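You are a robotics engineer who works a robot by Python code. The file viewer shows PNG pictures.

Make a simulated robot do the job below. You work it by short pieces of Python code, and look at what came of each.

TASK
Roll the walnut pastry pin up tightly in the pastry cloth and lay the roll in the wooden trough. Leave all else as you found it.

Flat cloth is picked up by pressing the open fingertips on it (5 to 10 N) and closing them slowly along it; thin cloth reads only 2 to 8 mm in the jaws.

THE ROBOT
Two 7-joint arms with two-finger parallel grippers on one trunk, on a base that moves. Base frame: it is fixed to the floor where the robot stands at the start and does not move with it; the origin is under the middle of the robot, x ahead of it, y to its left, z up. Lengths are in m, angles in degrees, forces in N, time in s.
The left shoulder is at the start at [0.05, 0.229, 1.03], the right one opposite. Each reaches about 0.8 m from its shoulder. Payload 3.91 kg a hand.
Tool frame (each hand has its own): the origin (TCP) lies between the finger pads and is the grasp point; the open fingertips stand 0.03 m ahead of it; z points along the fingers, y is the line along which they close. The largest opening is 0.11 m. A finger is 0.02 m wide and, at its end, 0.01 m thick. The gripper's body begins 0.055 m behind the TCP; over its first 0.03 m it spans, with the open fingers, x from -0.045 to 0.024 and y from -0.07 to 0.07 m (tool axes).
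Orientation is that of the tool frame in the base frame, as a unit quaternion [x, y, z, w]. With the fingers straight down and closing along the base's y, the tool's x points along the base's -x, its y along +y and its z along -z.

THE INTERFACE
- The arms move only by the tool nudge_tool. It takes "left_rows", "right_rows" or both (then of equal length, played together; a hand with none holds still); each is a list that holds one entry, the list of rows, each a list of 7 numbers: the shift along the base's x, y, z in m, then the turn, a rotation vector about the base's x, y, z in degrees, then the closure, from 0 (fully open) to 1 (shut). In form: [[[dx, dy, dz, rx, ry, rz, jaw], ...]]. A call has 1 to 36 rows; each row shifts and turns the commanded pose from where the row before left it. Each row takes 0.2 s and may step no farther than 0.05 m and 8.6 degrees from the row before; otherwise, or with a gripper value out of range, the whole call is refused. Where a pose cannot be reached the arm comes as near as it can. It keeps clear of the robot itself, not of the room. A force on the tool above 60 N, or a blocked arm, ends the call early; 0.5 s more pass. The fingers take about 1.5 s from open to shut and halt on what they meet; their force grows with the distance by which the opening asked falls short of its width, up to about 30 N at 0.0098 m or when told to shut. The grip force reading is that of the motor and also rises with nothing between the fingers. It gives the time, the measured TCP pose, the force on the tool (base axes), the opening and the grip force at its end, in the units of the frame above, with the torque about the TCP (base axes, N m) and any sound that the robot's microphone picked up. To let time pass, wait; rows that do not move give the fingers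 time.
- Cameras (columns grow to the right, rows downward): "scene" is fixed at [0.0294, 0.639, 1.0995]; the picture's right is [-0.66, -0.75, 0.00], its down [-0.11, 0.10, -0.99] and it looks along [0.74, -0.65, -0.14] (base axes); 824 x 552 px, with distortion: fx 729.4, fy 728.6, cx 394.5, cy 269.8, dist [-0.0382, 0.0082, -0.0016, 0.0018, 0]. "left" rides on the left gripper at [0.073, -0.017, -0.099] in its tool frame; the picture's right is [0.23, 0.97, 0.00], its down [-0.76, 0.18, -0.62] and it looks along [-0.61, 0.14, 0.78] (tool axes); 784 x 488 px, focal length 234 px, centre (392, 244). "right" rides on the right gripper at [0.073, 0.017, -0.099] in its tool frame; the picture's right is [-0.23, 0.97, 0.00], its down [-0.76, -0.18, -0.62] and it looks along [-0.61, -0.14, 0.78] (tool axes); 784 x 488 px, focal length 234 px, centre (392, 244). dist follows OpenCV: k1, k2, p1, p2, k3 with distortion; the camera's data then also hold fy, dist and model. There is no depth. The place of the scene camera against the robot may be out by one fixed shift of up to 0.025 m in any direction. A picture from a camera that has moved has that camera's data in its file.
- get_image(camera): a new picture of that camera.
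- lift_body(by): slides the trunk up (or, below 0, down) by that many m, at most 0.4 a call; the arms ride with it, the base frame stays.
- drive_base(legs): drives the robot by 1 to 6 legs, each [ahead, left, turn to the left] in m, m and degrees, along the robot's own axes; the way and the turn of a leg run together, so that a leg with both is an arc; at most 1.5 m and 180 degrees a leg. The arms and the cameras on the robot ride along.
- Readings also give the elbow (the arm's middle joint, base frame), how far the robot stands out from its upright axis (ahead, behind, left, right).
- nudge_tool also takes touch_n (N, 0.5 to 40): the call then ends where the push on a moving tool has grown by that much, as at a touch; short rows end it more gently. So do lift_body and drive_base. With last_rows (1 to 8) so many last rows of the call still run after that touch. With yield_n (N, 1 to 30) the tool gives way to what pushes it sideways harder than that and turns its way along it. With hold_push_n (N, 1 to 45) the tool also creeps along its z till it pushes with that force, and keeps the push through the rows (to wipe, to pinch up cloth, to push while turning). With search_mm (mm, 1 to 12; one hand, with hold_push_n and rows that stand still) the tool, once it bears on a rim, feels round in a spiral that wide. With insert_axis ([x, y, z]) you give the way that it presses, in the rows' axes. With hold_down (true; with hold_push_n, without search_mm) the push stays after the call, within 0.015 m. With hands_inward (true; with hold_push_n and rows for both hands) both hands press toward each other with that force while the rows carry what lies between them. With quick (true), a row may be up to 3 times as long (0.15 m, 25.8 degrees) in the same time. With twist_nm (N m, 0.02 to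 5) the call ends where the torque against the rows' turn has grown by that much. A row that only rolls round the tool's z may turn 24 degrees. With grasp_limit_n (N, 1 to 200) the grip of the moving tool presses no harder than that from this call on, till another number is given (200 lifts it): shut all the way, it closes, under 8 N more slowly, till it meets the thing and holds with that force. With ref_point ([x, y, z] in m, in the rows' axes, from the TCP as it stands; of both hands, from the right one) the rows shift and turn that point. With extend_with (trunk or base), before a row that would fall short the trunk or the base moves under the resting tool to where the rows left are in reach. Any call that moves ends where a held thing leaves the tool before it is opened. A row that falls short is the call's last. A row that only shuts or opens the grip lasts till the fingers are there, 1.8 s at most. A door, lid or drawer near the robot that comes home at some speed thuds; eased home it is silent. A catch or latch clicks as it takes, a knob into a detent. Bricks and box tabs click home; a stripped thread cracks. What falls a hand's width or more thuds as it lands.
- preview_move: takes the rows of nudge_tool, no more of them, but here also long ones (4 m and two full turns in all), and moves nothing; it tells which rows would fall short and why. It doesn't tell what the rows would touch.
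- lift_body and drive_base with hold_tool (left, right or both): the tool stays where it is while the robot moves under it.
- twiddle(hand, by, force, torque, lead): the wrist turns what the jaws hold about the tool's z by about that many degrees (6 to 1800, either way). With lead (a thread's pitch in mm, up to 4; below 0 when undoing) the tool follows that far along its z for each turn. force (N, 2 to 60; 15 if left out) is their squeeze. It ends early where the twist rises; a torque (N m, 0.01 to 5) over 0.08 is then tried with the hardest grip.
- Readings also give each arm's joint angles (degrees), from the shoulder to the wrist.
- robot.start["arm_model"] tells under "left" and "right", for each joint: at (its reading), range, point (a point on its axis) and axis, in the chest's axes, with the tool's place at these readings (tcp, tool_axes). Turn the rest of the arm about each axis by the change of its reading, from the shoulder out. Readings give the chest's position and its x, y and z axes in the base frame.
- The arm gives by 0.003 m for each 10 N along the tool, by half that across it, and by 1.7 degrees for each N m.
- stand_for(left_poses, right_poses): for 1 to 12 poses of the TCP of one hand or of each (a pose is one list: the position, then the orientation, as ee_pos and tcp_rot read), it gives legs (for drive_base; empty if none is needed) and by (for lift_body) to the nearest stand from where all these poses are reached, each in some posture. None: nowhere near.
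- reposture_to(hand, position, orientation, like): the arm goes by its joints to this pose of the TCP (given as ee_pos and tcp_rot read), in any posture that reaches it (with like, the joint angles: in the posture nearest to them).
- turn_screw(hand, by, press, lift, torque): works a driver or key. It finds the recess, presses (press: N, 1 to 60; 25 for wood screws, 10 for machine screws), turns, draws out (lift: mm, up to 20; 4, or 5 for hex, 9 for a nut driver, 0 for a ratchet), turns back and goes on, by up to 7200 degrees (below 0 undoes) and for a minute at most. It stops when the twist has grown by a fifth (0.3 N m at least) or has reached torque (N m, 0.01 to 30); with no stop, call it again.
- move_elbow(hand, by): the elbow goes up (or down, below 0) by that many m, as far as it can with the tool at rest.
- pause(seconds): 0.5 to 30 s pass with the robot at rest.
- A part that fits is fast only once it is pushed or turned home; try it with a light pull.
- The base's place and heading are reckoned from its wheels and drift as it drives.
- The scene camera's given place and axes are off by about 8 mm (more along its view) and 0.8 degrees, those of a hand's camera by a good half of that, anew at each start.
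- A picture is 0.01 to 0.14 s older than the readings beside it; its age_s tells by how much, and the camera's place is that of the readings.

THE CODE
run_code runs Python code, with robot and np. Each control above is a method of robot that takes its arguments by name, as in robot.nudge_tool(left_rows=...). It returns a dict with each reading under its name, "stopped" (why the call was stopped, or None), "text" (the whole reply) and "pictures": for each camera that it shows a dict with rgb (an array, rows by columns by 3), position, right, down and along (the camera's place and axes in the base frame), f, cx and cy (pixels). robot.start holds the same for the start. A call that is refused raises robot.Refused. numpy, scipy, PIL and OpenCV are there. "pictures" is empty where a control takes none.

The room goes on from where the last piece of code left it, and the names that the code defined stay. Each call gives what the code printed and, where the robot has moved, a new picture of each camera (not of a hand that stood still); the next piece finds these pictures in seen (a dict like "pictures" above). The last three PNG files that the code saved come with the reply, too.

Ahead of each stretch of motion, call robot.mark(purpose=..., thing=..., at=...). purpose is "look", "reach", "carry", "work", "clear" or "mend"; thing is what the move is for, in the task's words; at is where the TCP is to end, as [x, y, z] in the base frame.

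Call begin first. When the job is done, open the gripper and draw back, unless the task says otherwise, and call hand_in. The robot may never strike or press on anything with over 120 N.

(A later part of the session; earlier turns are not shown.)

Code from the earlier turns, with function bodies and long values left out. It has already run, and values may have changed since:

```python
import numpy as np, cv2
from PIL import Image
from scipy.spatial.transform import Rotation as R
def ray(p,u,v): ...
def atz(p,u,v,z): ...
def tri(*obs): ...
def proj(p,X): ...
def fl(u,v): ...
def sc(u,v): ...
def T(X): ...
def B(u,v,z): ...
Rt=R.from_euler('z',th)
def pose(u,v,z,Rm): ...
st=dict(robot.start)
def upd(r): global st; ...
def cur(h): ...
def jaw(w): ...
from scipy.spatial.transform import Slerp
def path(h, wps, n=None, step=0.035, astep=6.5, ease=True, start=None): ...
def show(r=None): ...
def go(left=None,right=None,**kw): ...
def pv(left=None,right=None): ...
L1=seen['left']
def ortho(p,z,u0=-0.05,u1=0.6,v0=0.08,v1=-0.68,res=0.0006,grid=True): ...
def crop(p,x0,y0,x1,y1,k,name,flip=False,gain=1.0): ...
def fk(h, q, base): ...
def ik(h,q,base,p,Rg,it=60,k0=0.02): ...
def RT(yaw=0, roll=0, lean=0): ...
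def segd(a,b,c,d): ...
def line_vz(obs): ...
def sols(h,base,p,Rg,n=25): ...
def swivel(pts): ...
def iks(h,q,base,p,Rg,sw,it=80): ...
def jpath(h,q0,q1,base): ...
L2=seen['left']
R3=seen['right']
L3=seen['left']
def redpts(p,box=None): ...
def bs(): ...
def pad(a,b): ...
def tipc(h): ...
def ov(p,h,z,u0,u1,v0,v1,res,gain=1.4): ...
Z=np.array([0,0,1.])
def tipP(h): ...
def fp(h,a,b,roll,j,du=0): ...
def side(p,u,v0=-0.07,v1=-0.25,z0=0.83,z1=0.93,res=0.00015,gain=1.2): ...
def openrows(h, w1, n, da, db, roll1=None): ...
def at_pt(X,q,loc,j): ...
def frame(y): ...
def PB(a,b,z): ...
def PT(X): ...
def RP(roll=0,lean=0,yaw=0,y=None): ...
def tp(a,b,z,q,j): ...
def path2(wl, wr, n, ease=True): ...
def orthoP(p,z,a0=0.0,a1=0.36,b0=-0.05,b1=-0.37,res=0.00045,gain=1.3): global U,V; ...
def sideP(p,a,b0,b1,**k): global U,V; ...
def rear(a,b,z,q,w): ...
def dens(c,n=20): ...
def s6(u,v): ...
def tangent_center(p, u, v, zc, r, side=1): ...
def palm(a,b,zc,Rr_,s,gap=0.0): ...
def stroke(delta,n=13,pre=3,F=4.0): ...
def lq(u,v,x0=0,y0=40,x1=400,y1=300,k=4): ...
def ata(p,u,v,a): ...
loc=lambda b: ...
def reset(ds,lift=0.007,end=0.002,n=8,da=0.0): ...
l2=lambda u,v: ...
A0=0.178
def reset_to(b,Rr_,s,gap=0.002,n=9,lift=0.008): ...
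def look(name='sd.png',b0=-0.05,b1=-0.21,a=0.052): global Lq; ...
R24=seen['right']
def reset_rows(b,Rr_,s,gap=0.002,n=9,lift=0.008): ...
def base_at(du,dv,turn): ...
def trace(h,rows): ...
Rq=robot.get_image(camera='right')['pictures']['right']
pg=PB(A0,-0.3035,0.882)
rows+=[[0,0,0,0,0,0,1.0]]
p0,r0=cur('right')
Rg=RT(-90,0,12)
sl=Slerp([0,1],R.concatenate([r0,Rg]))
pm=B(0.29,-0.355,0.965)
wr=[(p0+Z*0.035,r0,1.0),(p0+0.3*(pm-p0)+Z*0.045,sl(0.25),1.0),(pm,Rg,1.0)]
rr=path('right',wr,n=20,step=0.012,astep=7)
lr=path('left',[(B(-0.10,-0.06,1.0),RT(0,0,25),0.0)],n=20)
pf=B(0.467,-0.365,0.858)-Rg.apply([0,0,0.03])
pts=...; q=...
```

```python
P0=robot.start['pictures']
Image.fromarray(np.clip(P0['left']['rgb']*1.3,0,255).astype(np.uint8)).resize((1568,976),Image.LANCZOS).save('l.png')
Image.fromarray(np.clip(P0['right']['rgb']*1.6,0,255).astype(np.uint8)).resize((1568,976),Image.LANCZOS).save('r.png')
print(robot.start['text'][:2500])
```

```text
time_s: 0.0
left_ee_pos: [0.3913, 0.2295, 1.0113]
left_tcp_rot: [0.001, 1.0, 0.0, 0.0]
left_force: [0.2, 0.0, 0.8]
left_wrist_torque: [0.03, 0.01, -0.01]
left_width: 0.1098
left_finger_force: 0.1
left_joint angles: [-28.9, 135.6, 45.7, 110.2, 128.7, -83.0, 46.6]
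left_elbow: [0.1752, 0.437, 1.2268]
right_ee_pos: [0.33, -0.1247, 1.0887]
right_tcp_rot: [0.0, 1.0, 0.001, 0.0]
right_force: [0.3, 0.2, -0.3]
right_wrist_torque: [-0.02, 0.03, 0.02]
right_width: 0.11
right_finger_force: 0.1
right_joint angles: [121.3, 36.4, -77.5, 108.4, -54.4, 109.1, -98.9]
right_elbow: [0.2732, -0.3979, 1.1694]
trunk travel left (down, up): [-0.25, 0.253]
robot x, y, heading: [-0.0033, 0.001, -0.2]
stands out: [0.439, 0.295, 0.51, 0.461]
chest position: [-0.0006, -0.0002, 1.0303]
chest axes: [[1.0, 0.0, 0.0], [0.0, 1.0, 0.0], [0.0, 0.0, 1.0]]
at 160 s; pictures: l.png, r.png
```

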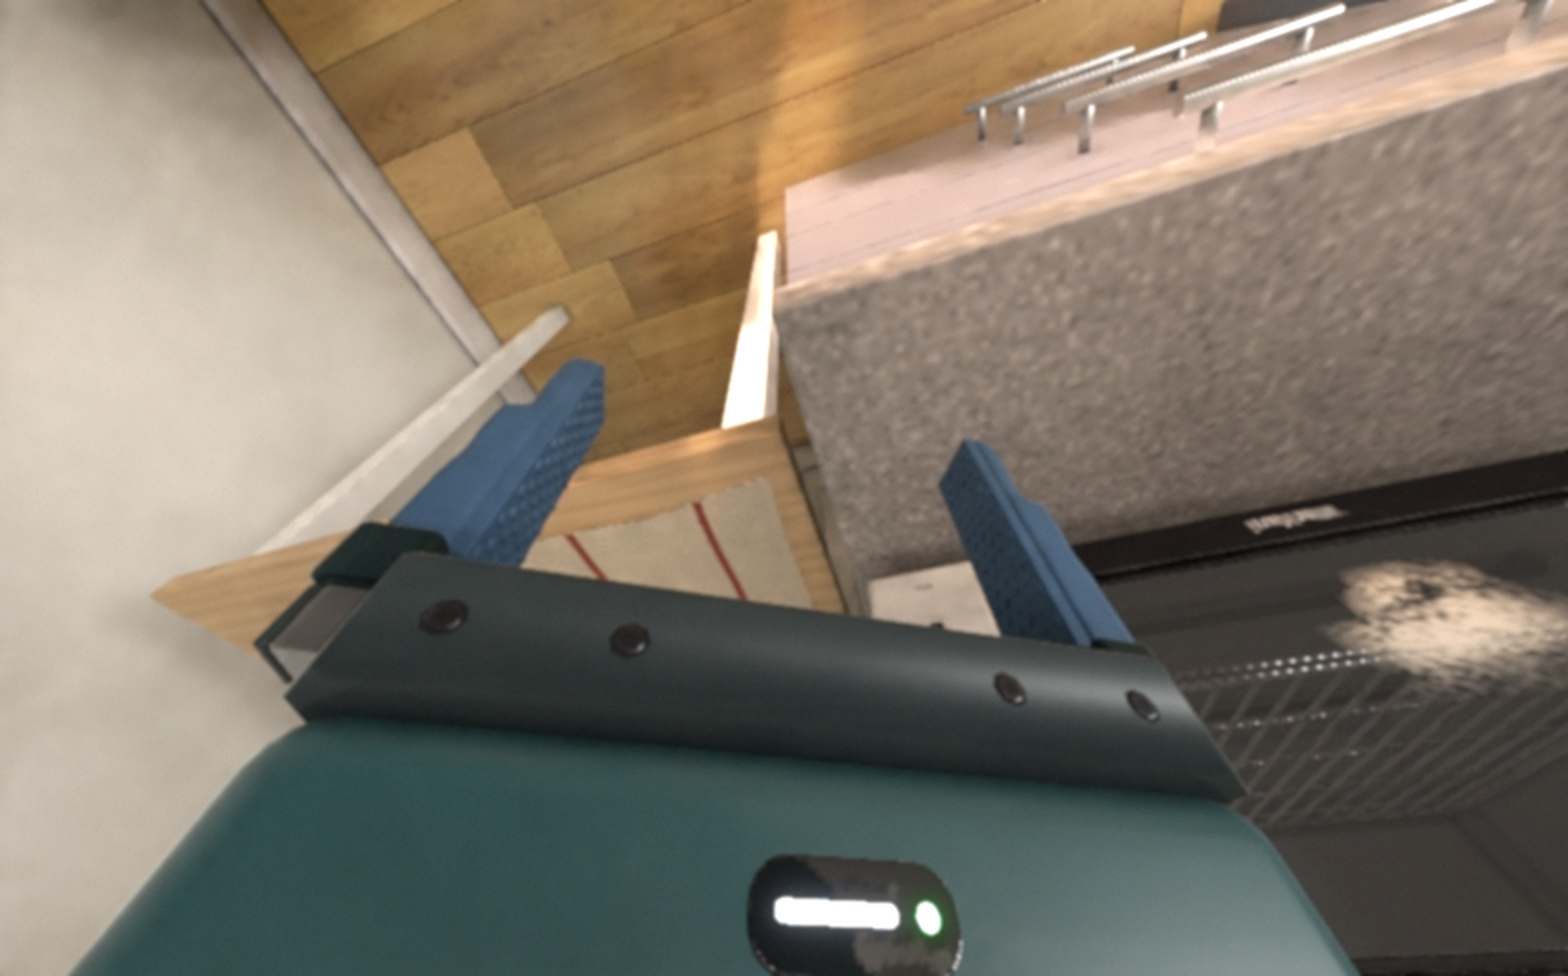

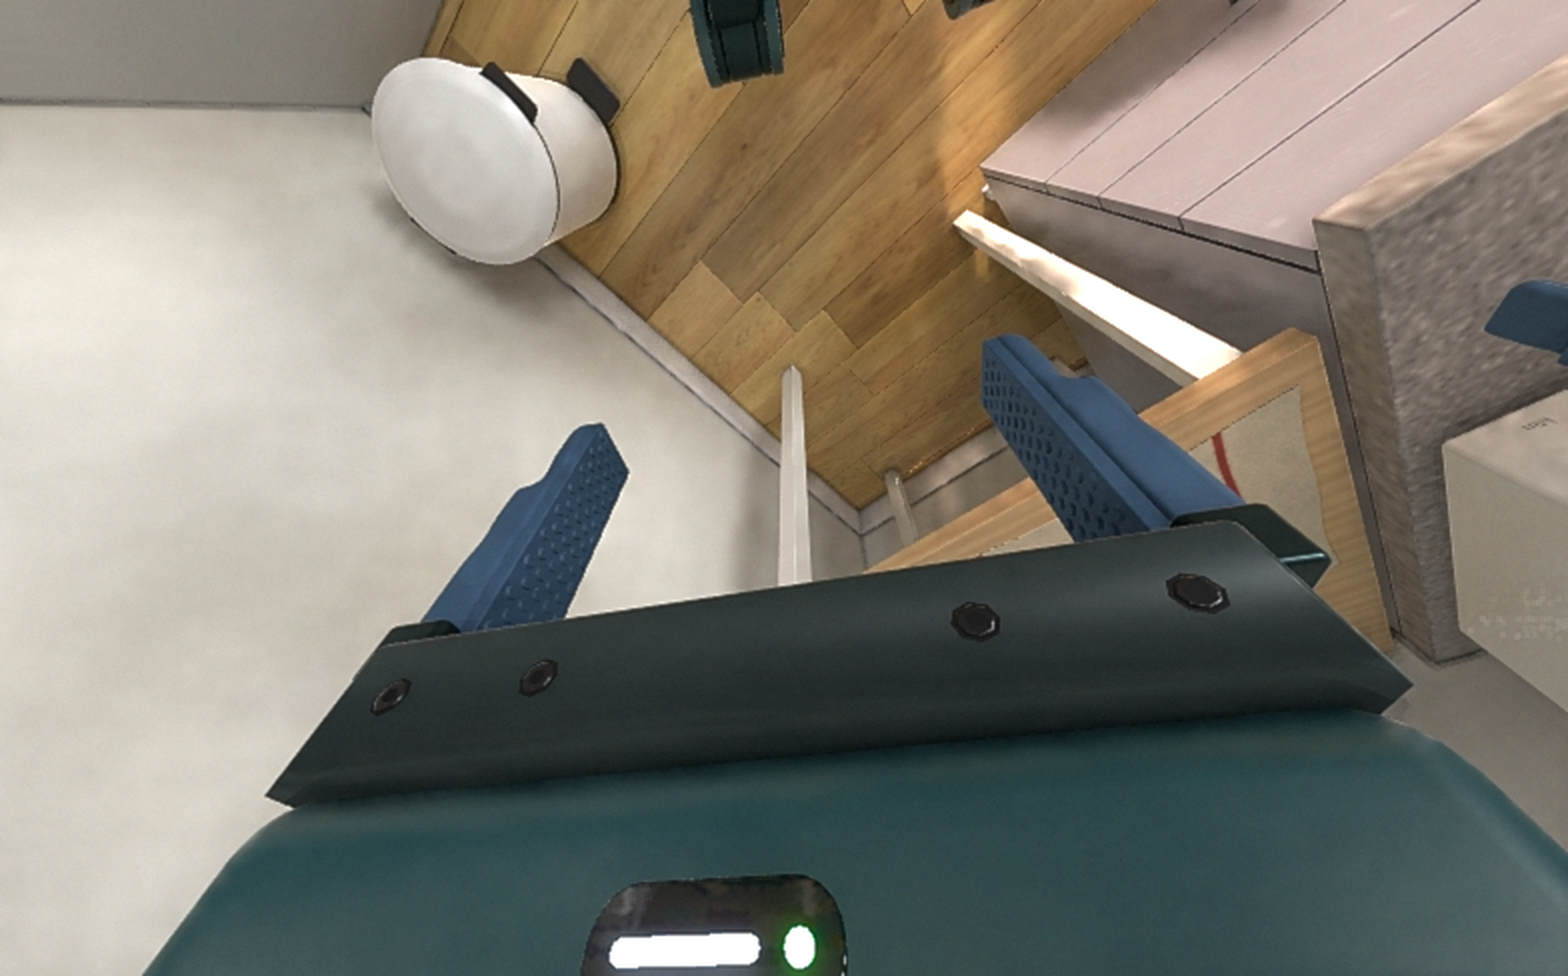

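```python
p=P0['right']
for z in (0.0,0.05,0.08,0.12,0.16):
    print(z,[atz(p,x,y,z)[:2].round(3).tolist() for x,y in((356,43),(391,36),(346,0),(390,0),(475,9),(495,1))])
print('leg L',T(atz(p,481,110,0)),'leg R',T(atz(p,396,184,0)),'pedal',T(atz(p,290,30,0.03)),T(atz(p,309,52,0.03)),'cab',T(atz(p,491,83,0.1)))
crop(p,320,0,540,120,6,'c.png',gain=1.8)
names=[k for k,v in globals().items() if isinstance(v,dict) and 'rgb' in v]
print([(k,T(globals()[k]['position']).tolist(),Rt.inv().apply(globals()[k]['along']).round(2).tolist()) for k in names])
```

```text
0.0 [[0.183, -0.233], [0.194, -0.097], [0.064, -0.23], [0.1, -0.079], [0.192, 0.214], [0.188, 0.284]]
0.05 [[0.186, -0.228], [0.196, -0.098], [0.073, -0.225], [0.107, -0.08], [0.195, 0.201], [0.19, 0.267]]
0.08 [[0.188, -0.225], [0.198, -0.098], [0.077, -0.222], [0.111, -0.081], [0.196, 0.193], [0.192, 0.257]]
0.12 [[0.19, -0.22], [0.2, -0.098], [0.084, -0.218], [0.116, -0.082], [0.199, 0.182], [0.195, 0.244]]
0.16 [[0.193, -0.216], [0.202, -0.099], [0.09, -0.214], [0.121, -0.083], [0.201, 0.171], [0.197, 0.231]]
leg L [ 0.036 -0.032  0.   ] leg R [ 0.023 -0.545  0.   ] pedal [-0.69  -0.398  0.03 ] [-0.607 -0.402  0.03 ] cab [-0.052  0.031  0.1  ]
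[('S', [-0.179, 0.57, 1.1], [0.3, -0.94, -0.14]), ('L', [-0.154, 0.055, 1.111], [0.59, -0.19, -0.78]), ('Rr', [-0.373, -0.187, 1.188], [0.44, -0.44, -0.78]), ('L1', [-0.293, -0.0, 1.19], [0.79, -0.31, -0.53]), ('S1', [-0.179, 0.57, 1.1], [0.3, -0.94, -0.14]), ('p', [-0.373, -0.187, 1.188], [0.44, -0.44, -0.78]), ('L2', [-0.308, 0.107, 1.138], [0.74, -0.29, -0.6]), ('R3', [-0.088, -0.158, 1.188], [0.61, -0.13, -0.78]), ('L3', [-0.186, 0.125, 1.139], [0.79, 0.14, -0.6]), ('S3', [-0.179, 0.57, 1.1], [0.3, -0.94, -0.14]), ('R4', [0.088, -0.471, 1.066], [0.6, -0.14, -0.79]), ('S4', [-0.179, 0.57, 1.1], [0.3, -0.94, -0.14]), ('R5', [0.093, -0.475, 0.982], [0.6, -0.15, -0.78]), ('R6', [0.094, -0.109, 1.002], [0.6, -0.17, -0.78]), ('R7', [0.095, -0.112, 0.977], [0.6, -0.17, -0.78]), ('S7', [-0.179, 0.57, 1.1], [0.3, -0.94, -0.14]), ('R8', [0.158, -0.043, 0.978], [0.73, -0.17, -0.67]), ('L8', [-0.031, -0.067, 0.966], [0.82, 0.12, -0.55]), ('R9', [0.16, -0.068, 0.956], [0.73, -0.17, -0.66]), ('L9', [-0.028, -0.094, 0.944], [0.83, 0.11, -0.55]), ('S9', [-0.179, 0.57, 1.1], [0.3, -0.94, -0.14]), ('L10', [-0.031, -0.189, 0.971], [0.83, 0.3, -0.47]), ('R10', [0.156, -0.17, 0.992], [0.74, 0.07, -0.67]), ('S10', [-0.179, 0.57, 1.1], [0.3, -0.94, -0.14]), ('L11', [-0.032, -0.217, 0.969], [0.83, 0.25, -0.5]), ('R11', [0.156, -0.196, 0.991], [0.74, 0.01, -0.67]), ('S11', [-0.179, 0.57, 1.1], [0.3, -0.94, -0.14]), ('L12', [-0.023, -0.075, 0.943], [0.83, 0.11, -0.55]), ('R12', [0.167, -0.039, 0.958], [0.72, -0.17, -0.67]), ('S12', [-0.179, 0.57, 1.1], [0.3, -0.94, -0.14]), ('L13', [-0.022, -0.068, 0.943], [0.82, 0.23, -0.52]), ('R13', [0.165, -0.045, 0.962], [0.73, -0.03, -0.69]), ('S13', [-0.179, 0.57, 1.1], [0.3, -0.94, -0.14]), ('L14', [-0.027, -0.081, 0.944], [0.83, 0.11, -0.55]), ('R14',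 [0.16, -0.056, 0.957], [0.73, -0.16, -0.66]), ('S14', [-0.179, 0.57, 1.1], [0.3, -0.94, -0.14]), ('L15', [-0.024, -0.074, 0.945], [0.82, 0.1, -0.56]), ('S15', [-0.179, 0.57, 1.1], [0.3, -0.94, -0.14]), ('R15', [0.16, -0.056, 0.957], [0.73, -0.16, -0.66]), ('L16', [-0.04, -0.187, 0.982], [0.83, 0.03, -0.55]), ('R16', [0.138, -0.222, 1.0], [0.71, -0.18, -0.69]), ('S16', [-0.179, 0.57, 1.1], [0.3, -0.94, -0.14]), ('L17', [-0.045, -0.206, 0.95], [0.83, -0.05, -0.56]), ('R17', [0.132, -0.255, 0.978], [0.71, -0.18, -0.68]), ('S17', [-0.179, 0.57, 1.1], [0.3, -0.94, -0.14]), ('L18', [-0.047, -0.218, 0.963], [0.8, -0.16, -0.57]), ('R18', [0.127, -0.269, 0.977], [0.72, -0.17, -0.67]), ('S18', [-0.179, 0.57, 1.1], [0.3, -0.94, -0.14]), ('L19', [-0.055, -0.269, 0.955], [0.8, -0.16, -0.57]), ('S19', [-0.179, 0.57, 1.1], [0.3, -0.94, -0.14]), ('R19', [0.127, -0.269, 0.977], [0.72, -0.17, -0.67]), ('L20', [-0.026, -0.25, 0.978], [0.88, -0.05, -0.47]), ('S20', [-0.179, 0.57, 1.1], [0.3, -0.94, -0.14]), ('R20', [0.147, -0.303, 1.038], [0.59, -0.14, -0.79]), ('L21', [-0.061, -0.264, 0.959], [0.78, -0.09, -0.62]), ('S21', [-0.179, 0.57, 1.1], [0.3, -0.94, -0.14]), ('R21', [0.145, -0.304, 1.038], [0.59, -0.14, -0.8]), ('L22', [-0.066, -0.278, 0.959], [0.77, -0.16, -0.62]), ('S22', [-0.179, 0.57, 1.1], [0.3, -0.94, -0.14]), ('R22', [0.149, -0.306, 0.98], [0.58, -0.21, -0.79]), ('L23', [-0.082, -0.305, 0.995], [0.74, -0.26, -0.62]), ('S23', [-0.179, 0.57, 1.1], [0.3, -0.94, -0.14]), ('R23', [0.135, -0.383, 1.016], [0.61, -0.04, -0.79]), ('Lq', [-0.147, -0.179, 0.965], [0.95, 0.15, -0.29]), ('R24', [0.173, -0.232, 0.985], [-0.08, 0.63, -0.78]), ('L24', [-0.148, -0.098, 0.967], [0.95, 0.14, -0.29]), ('L25', [-0.076, -0.209, 0.904], [0.98, 0.05, -0.21]), ('L26', [-0.07, -0.146, 0.904], [0.98,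 0.06, -0.19]), ('L27', [-0.073, -0.175, 0.904], [0.98, 0.06, -0.2]), ('Sq', [-0.179, 0.57, 1.1], [0.3, -0.94, -0.14]), ('Rq', [0.076, -0.297, 1.023], [0.59, -0.2, -0.78])]
at 160 s; pictures: c.png
```

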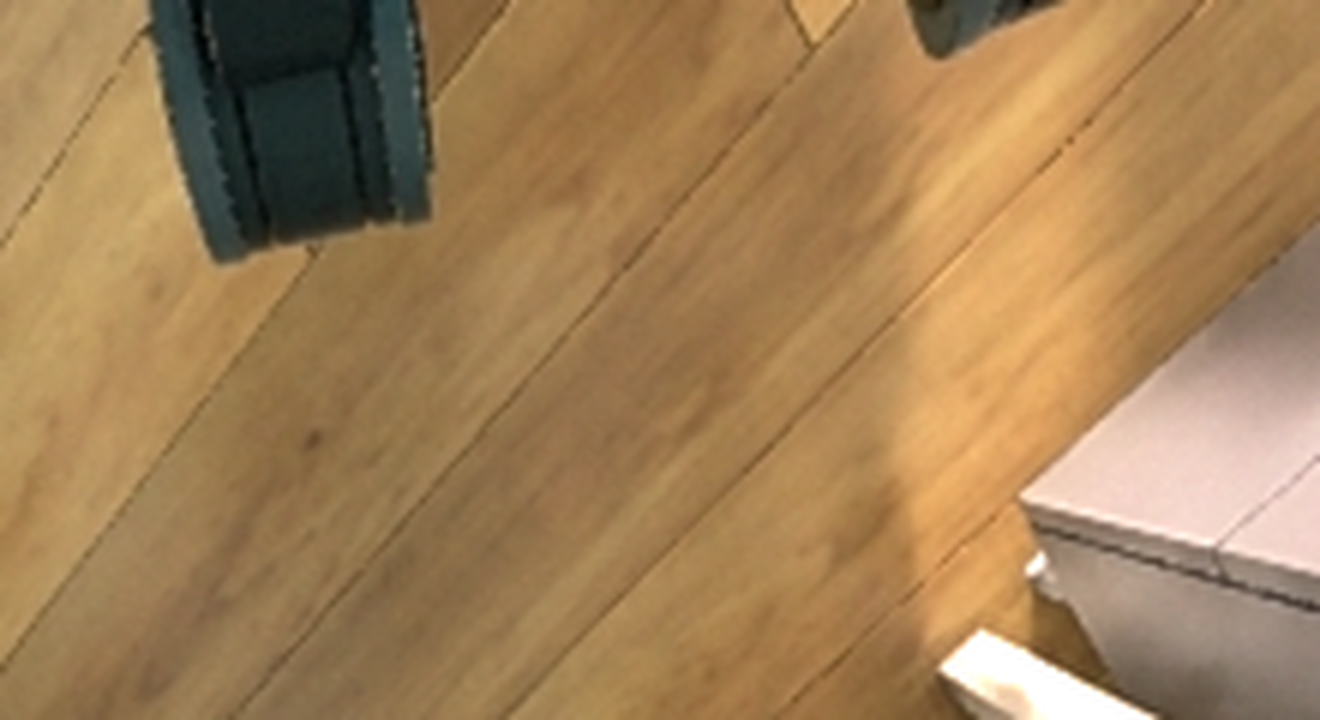

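```python
crop(R24,0,0,300,488,3,'c.png',gain=1.7)
im=np.vstack([np.hstack([np.clip(x['rgb']*1.5,0,255).astype(np.uint8) for x in pr]) for pr in((R3,L1),(L2,L3))])
Image.fromarray(im).save('m.png')
```

```text
at 160 s; pictures: c.png, m.png
```

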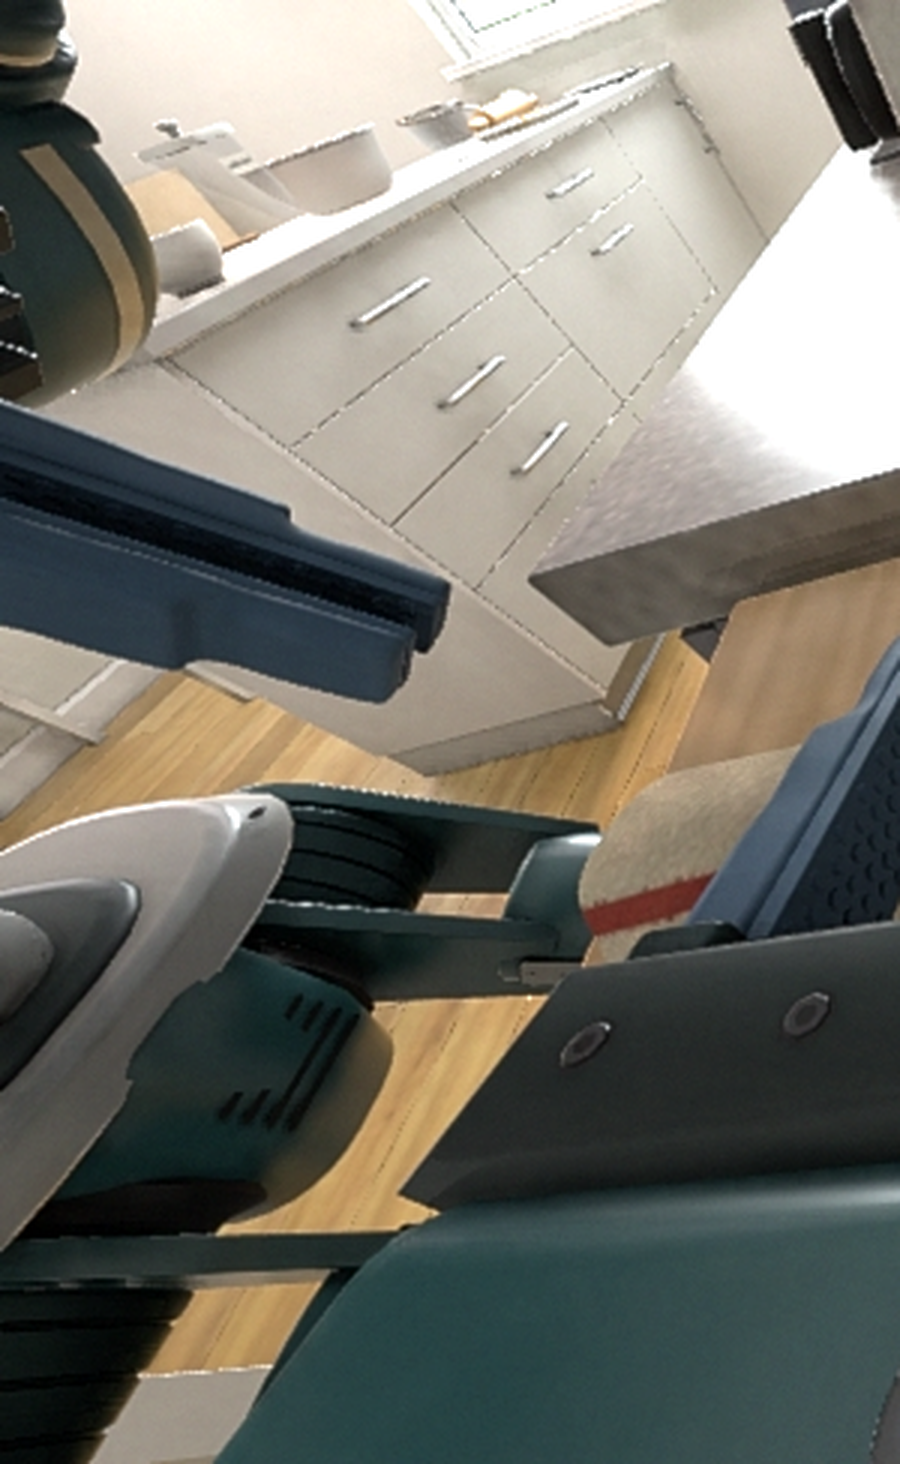

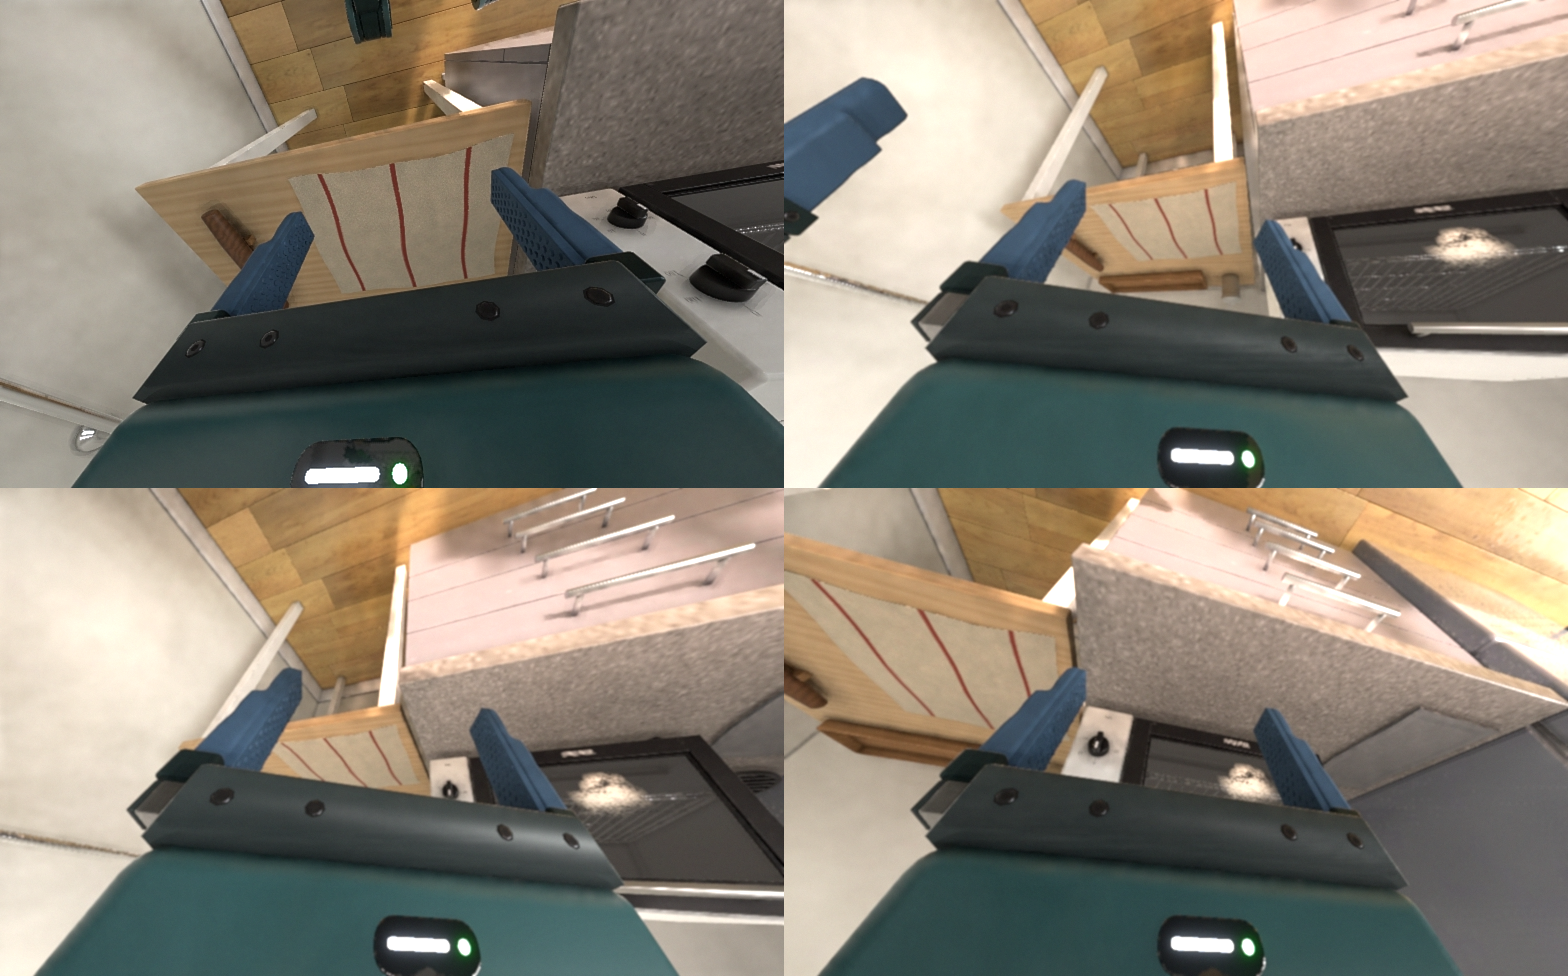

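```python
for tgt,ln in(((-0.05,-0.02,1.0),10),((-0.05,-0.05,0.99),20),((-0.04,0.0,1.0),15)):
    lr=path('left',[(B(*tgt),RT(0,0,ln),0.0)],n=20)
    pv(left=lr,right=rr)
    q=np.array(st['left_joint angles']);mu=-1
    for p,qq,j in trace('left',lr):
        q,e,ea,pts=ik('left',q,bs(),p,qq,it=15);mu=max(mu,T(pts[3])[0])
    print(tgt,q.round(0),T(pts[3]),T(pts[5]),mu)
q=np.array([106,34,-97,54,-85,88,-70.])
for s in np.linspace(0,1,6):
    q,e,ea,pts=ik('right',q,base_at(0.045*s,-0.085*s,35*s),pm,Rg,it=30);print(round(s,1),q.round(0),round(e,4),T(pts[3]))
for s in np.linspace(0,1,5):
    q,e,ea,pts=ik('right',q,base_at(0.045,-0.085,35),pm+(pf-pm)*np.array([s,s,s**3]),Rg,it=30);print(s,q.round(0),round(e,4),T(pts[3]))
```

```text
every row is in reach
(-0.05, -0.02, 1.0) [125.  23. -88. 123. 115. -88.  99.] [-0.056  0.279  1.195] [-0.083 -0.02   1.187] -0.03
every row is in reach
(-0.05, -0.05, 0.99) [127.  16. -89. 124. 107. -85. 107.] [-0.055  0.241  1.213] [-0.115 -0.05   1.169] -0.03
every row is in reach
(-0.04, 0.0, 1.0) [126.  27. -89. 126. 111. -87.  98.] [-0.066  0.3    1.196] [-0.089 -0.     1.184] -0.03
0.0 [105.  34. -96.  52. -85.  88. -71.] 0.0 [-0.035 -0.434  1.099]
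0.2 [108.  47. -97.  68. -87.  89. -63.] 0.0 [-0.02  -0.475  1.095]
0.4 [109.  60. -96.  80. -89.  92. -56.] 0.0 [-0.002 -0.505  1.085]
0.6 [110.  72. -93.  90. -92.  96. -51.] 0.0 [ 0.017 -0.525  1.068]
0.8 [106.  83. -86.  98. -94. 101. -48.] 0.0 [ 0.036 -0.539  1.048]
1.0 [ 92.  93. -70. 105. -93. 104. -45.] 0.0 [ 0.05  -0.548  1.037]
0.0 [ 81.  94. -59. 105. -93. 103. -45.] 0.0 [ 0.049 -0.549  1.041]
0.25 [ 83.  88. -61.  94. -97. 103. -50.] 0.0 [ 0.074 -0.529  1.036]
0.5 [ 92.  82. -72.  83. -99. 100. -56.] 0.0 [ 0.095 -0.509  1.039]
0.75 [ 97.  77. -82.  71. -99.  94. -62.] 0.0 [ 0.115 -0.486  1.044]
1.0 [ 94.  70. -87.  56. -97.  85. -69.] 0.0 [ 0.136 -0.455  1.04 ]
at 160 s; pictures: scene
```

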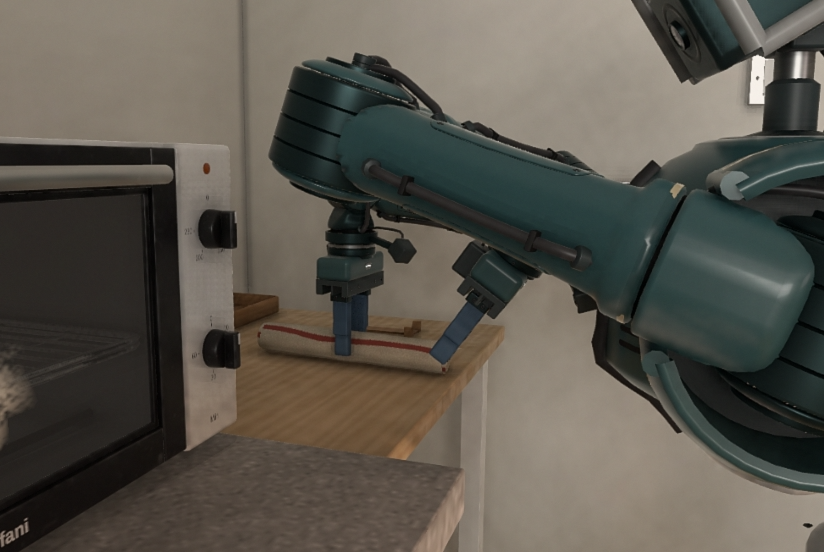

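```python
lr=path('left',[(B(-0.05,-0.05,0.99),RT(0,0,20),0.0)],n=20)
robot.mark(purpose='carry',thing='roll to the wooden trough',at=[float(x) for x in pf])
r=go(left=lr,right=rr)
Rq=robot.get_image(camera='right')['pictures']['right']
Sq=robot.get_image(camera='scene')['pictures']['scene']
Lq=robot.get_image(camera='left')['pictures']['left']
crop(Sq,220,220,460,380,5,'s.png',gain=1.4)
Image.fromarray(np.clip(ortho(Rq,0.87,0.2,0.6,0.0,-0.62,0.0005)*1.4,0,255).astype(np.uint8)).save('o.png')
```

```text
stopped: None
left T [-0.05  -0.052  0.99 ] z-axis [ 0.34 -0.   -0.94] F [-0.2  0.6 -0.1] w 0.1083 g 0.0 elb [-0.016  0.235  1.148] [112.3, 13.9, -77.5, 124.6, 99.0, -99.1, 111.2]
right T [ 0.289 -0.356  0.966] z-axis [ 0.21  0.   -0.98] F [-0.6  0.2 -2.1] w 0.036 g 13.7 elb [-0.026 -0.44   1.068] [97.1, 34.3, -77.8, 54.6, -98.9, 95.3, -70.0]
at 165 s; pictures: scene, right, left, s.png, o.png
```

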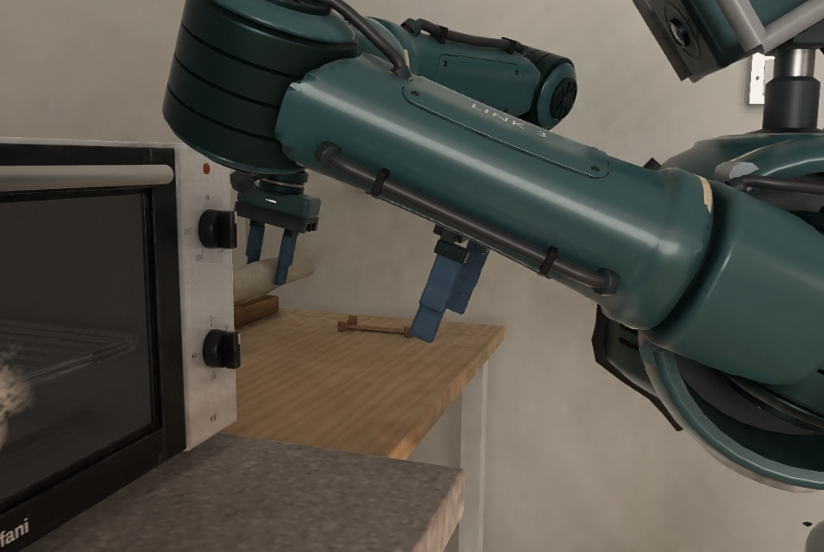

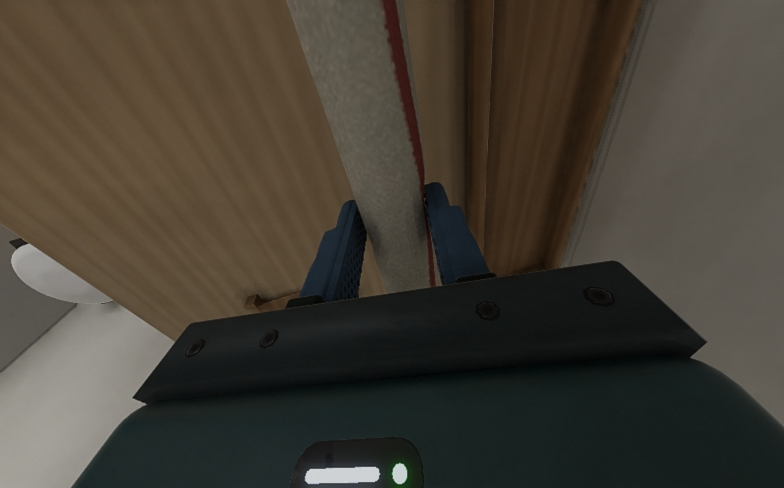

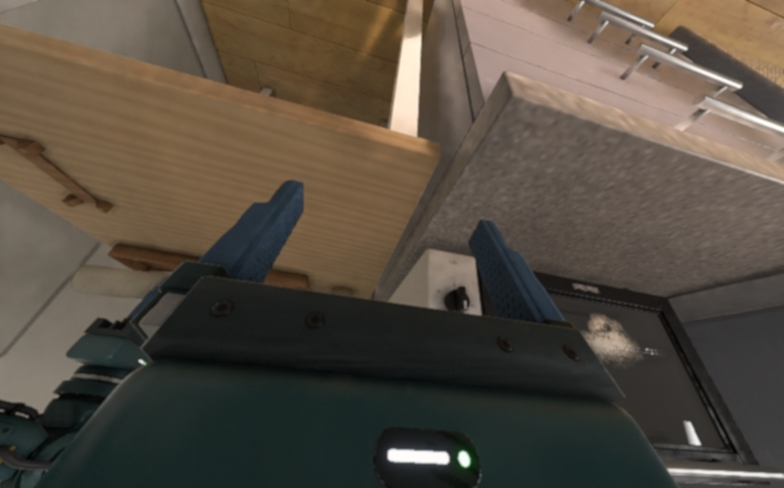

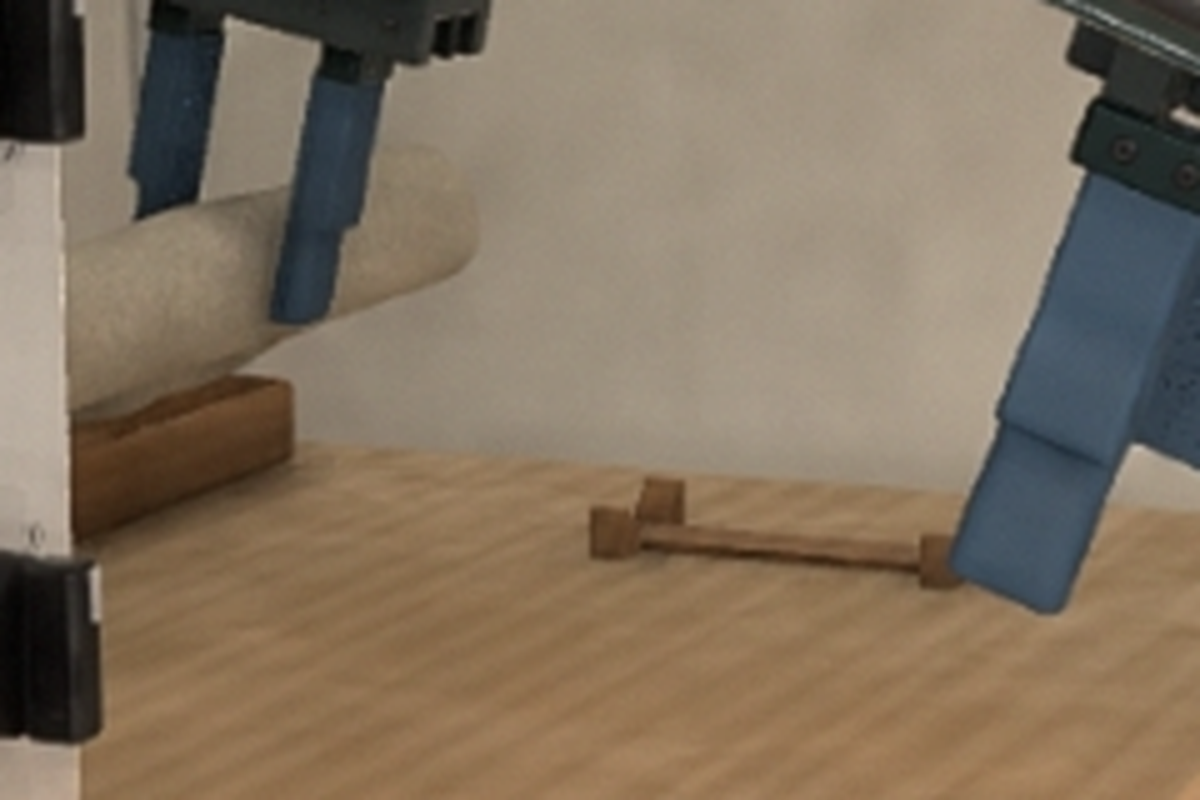

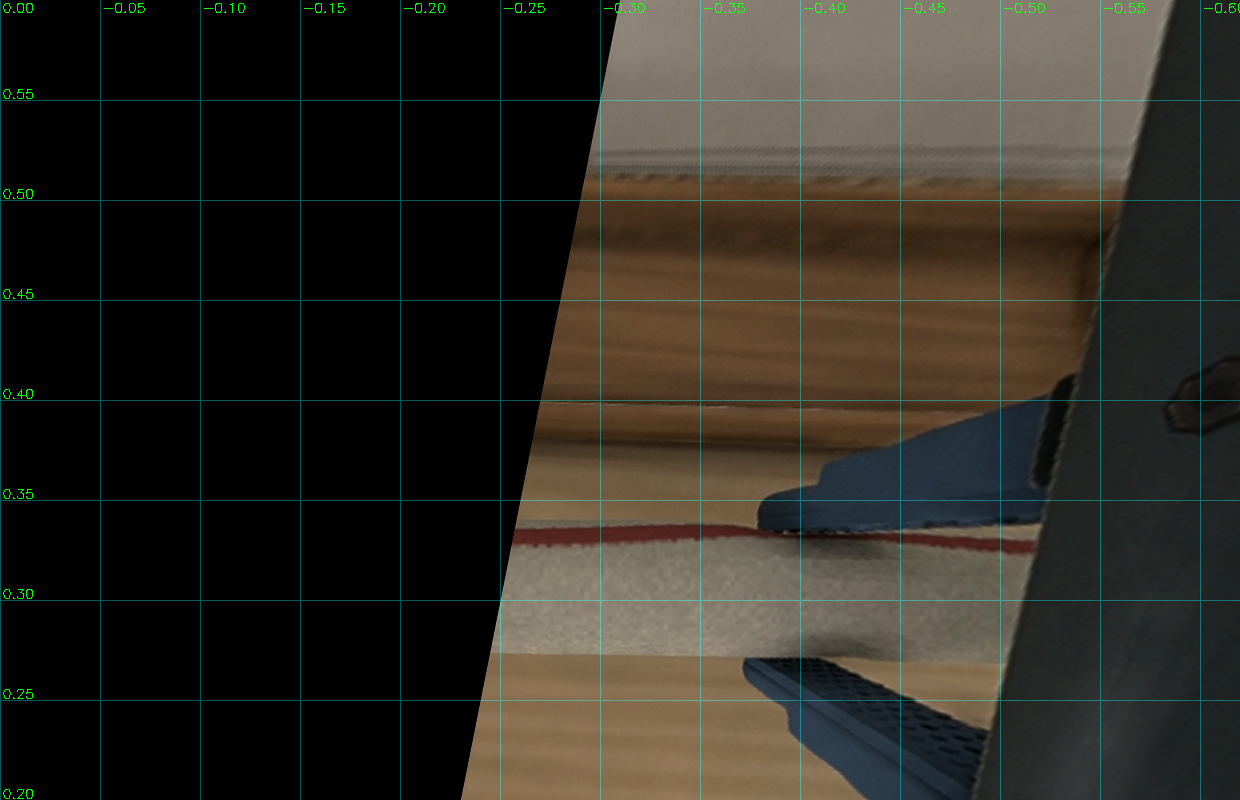

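```python
Rq0=Rq
pf=B(0.452,-0.372,0.885)
robot.mark(purpose='carry',thing='roll to the wooden trough',at=[float(x) for x in pf])
r=upd(robot.drive_base(legs=[[0.017,-0.093,30]],hold_tool='right'));show(r)
x,y,h=st['robot x, y, heading'];print(T(np.array([x,y,0])),h)
print([l for l in r['text'].split('\n') if 'stop' in l or 'sound' in l or 'short' in l])
Rq=robot.get_image(camera='right')['pictures']['right']
Image.fromarray(np.clip(ortho(Rq,0.87,0.2,0.6,0.0,-0.62,0.0005)*1.4,0,255).astype(np.uint8)).save('o.png')
```

```text
stopped: None
left T [-0.053  0.012  0.99 ] z-axis [ 0.3   0.17 -0.94] F [-0.  -0.4 -0.6] w 0.1083 g 0.1 elb [-0.164  0.273  1.149] [112.3, 13.9, -77.5, 124.5, 99.0, -99.0, 111.2]
right T [ 0.287 -0.356  0.966] z-axis [ 0.2   0.   -0.98] F [-0.   0.9 -0.6] w 0.036 g 13.5 elb [ 0.05  -0.552  1.038] [94.0, 85.1, -71.9, 102.3, -93.8, 103.4, -44.0]
[-0.305 -0.138  0.   ] 61.8
['stops so far: 1']
at 169 s; pictures: scene, left, o.png
```

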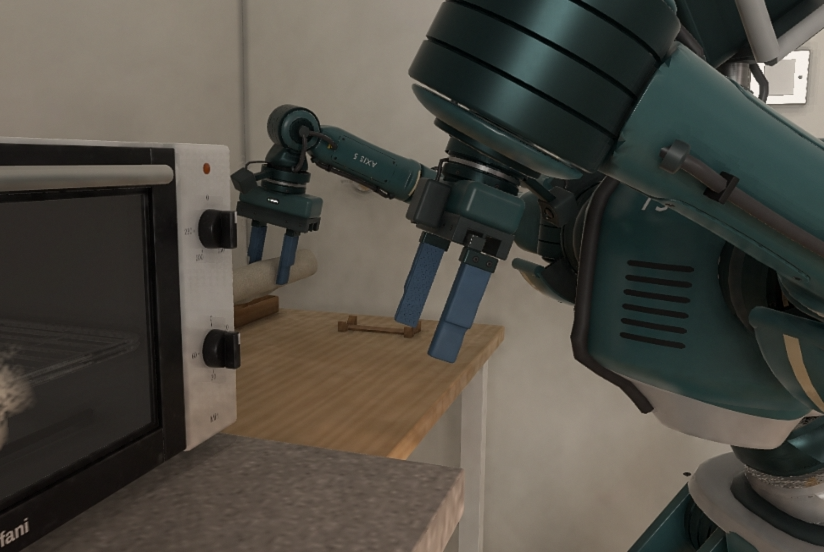

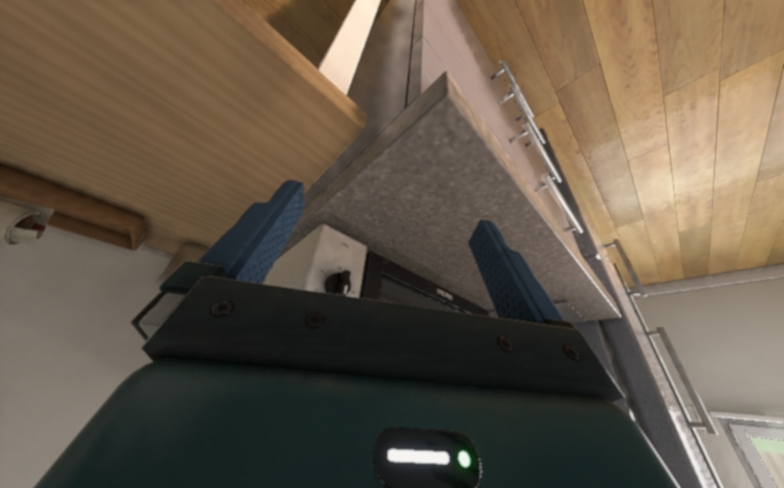

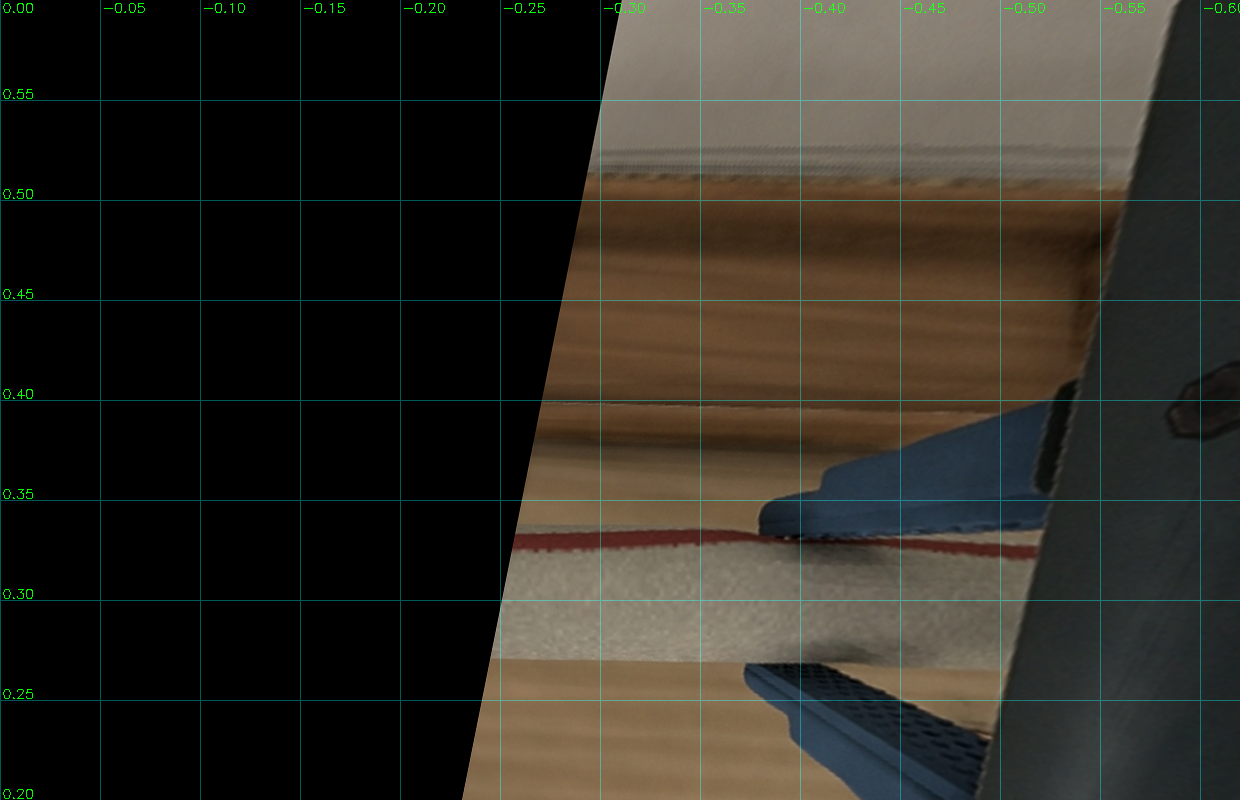

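```python
Lq=robot.get_image(camera='left')['pictures']['left']
Sq=robot.get_image(camera='scene')['pictures']['scene']
crop(Lq,0,160,160,280,8,'c.png',flip=True,gain=1.5)
Image.fromarray(side(Sq,0.31,-0.2,-0.56,0.84,1.0,res=0.0003,gain=1.4)).save('sd.png')
for z in (0.865,0.87,0.875):print(z,T(atz(Lq,134,249,z)),T(atz(Lq,146,236,z)))
print(T(atz(Lq,142,214,0.84)))
```

```text
0.865 [ 0.524 -0.18   0.865] [ 0.429 -0.16   0.865]
0.87 [ 0.507 -0.177  0.87 ] [ 0.415 -0.157  0.87 ]
0.875 [ 0.49  -0.174  0.875] [ 0.4   -0.155  0.875]
[ 0.402 -0.177  0.84 ]
at 170 s; pictures: c.png, sd.png
```

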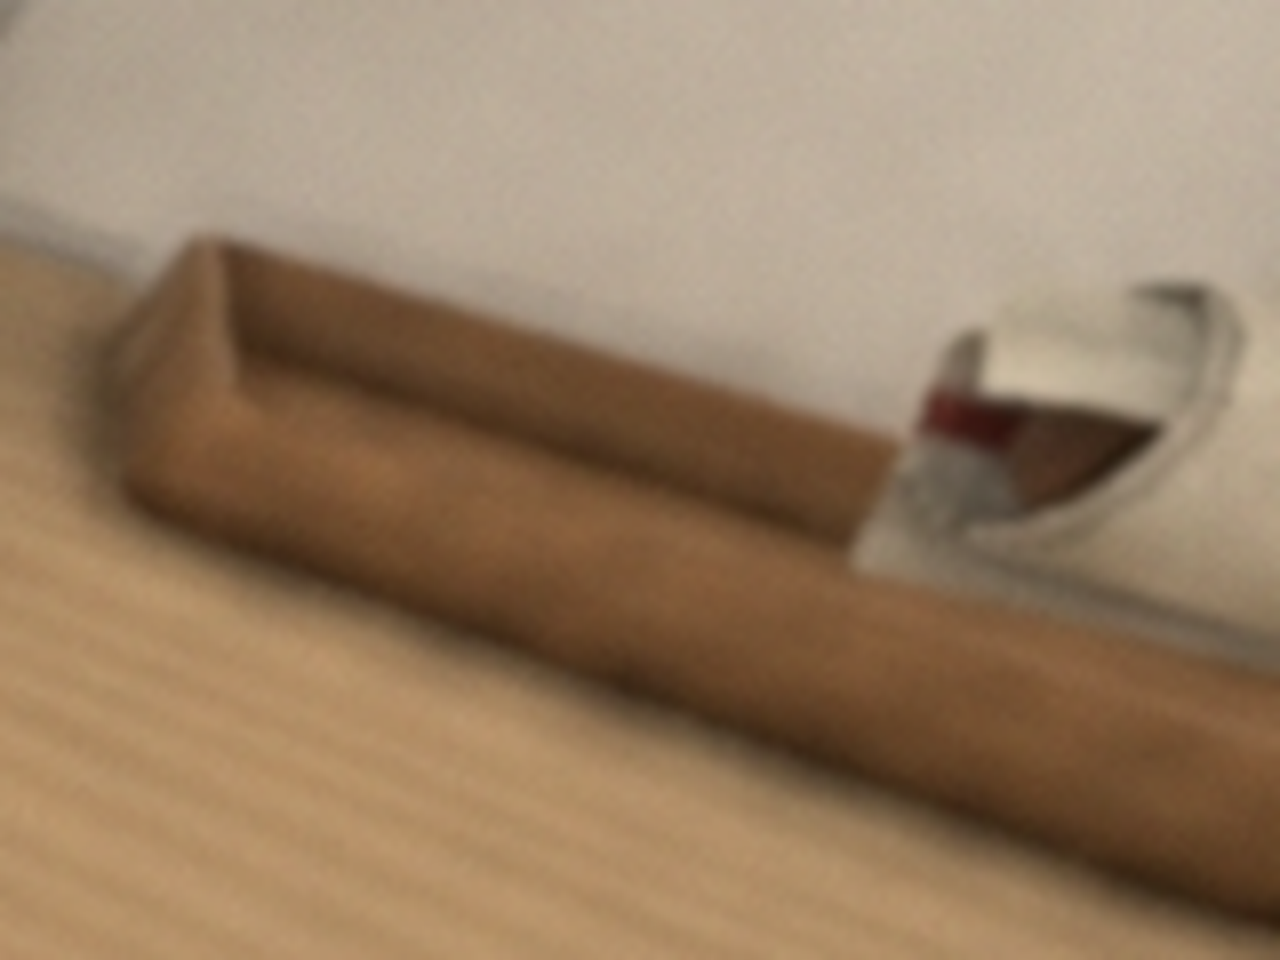

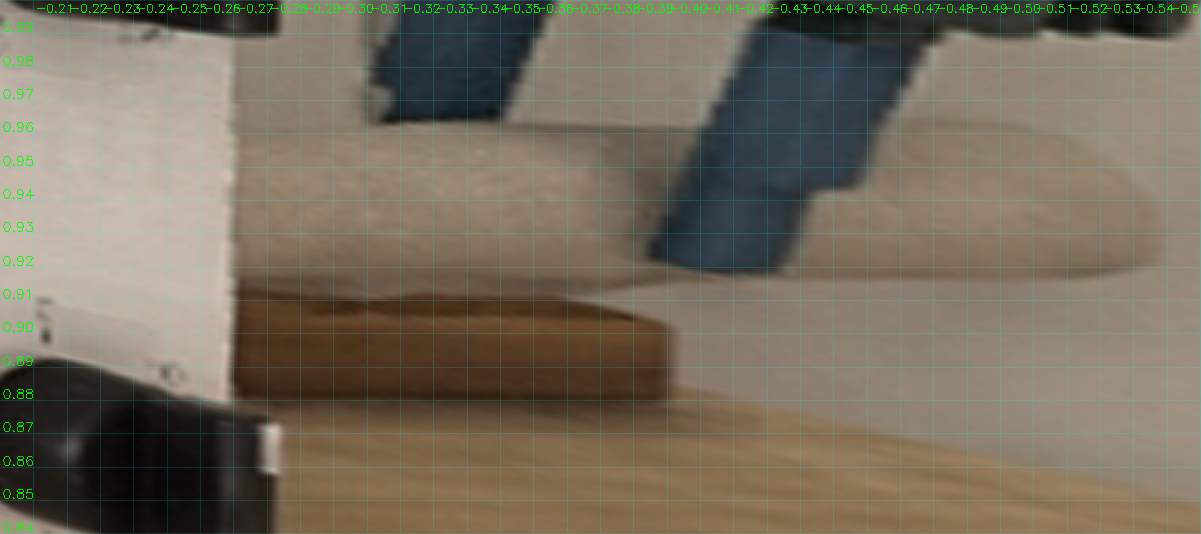

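```python
def rc(u,v,z,lean,j=1.0):
    q=RT(-91,0,lean);return (B(u,v,z)-q.apply([0,0,0.022]),q,j)
rows=path('right',[rc(0.405,-0.378,0.928,12),rc(0.435,-0.38,0.893,12)],n=12)
pv(right=rows+path('right',[rc(0.457,-0.38,0.863,8)],n=4,start=rc(0.435,-0.38,0.893,12)[:2]))
robot.mark(purpose='carry',thing='roll to the wooden trough',at=[float(x) for x in rc(0.457,-0.38,0.865,8)[0]])
r=go(right=rows)
Rq=robot.get_image(camera='right')['pictures']['right']
Lq=robot.get_image(camera='left')['pictures']['left']
Image.fromarray(ov(Rq,'right',0.87,0.34,0.56,-0.25,-0.6,0.0003)).save('o.png')
crop(Lq,0,160,160,280,8,'c.png',flip=True,gain=1.5)
print(T(Rq['position']))
```

```text
every row is in reach
stopped: None
left T [-0.052  0.012  0.99 ] z-axis [ 0.3   0.17 -0.94] F [ 1.2 -0.1 -0.2] w 0.1083 g 0.1 elb [-0.164  0.273  1.149] [112.3, 13.9, -77.5, 124.5, 99.0, -99.0, 111.2]
right T [ 0.431 -0.38   0.914] z-axis [ 0.21  0.   -0.98] F [ 0.9  0.4 -2. ] w 0.036 g 13.6 elb [ 0.114 -0.481  1.033] [88.9, 67.1, -73.6, 61.2, -102.6, 92.2, -66.1]
[ 0.428 -0.308  1.015]
at 172 s; pictures: scene, right, o.png, c.png
```

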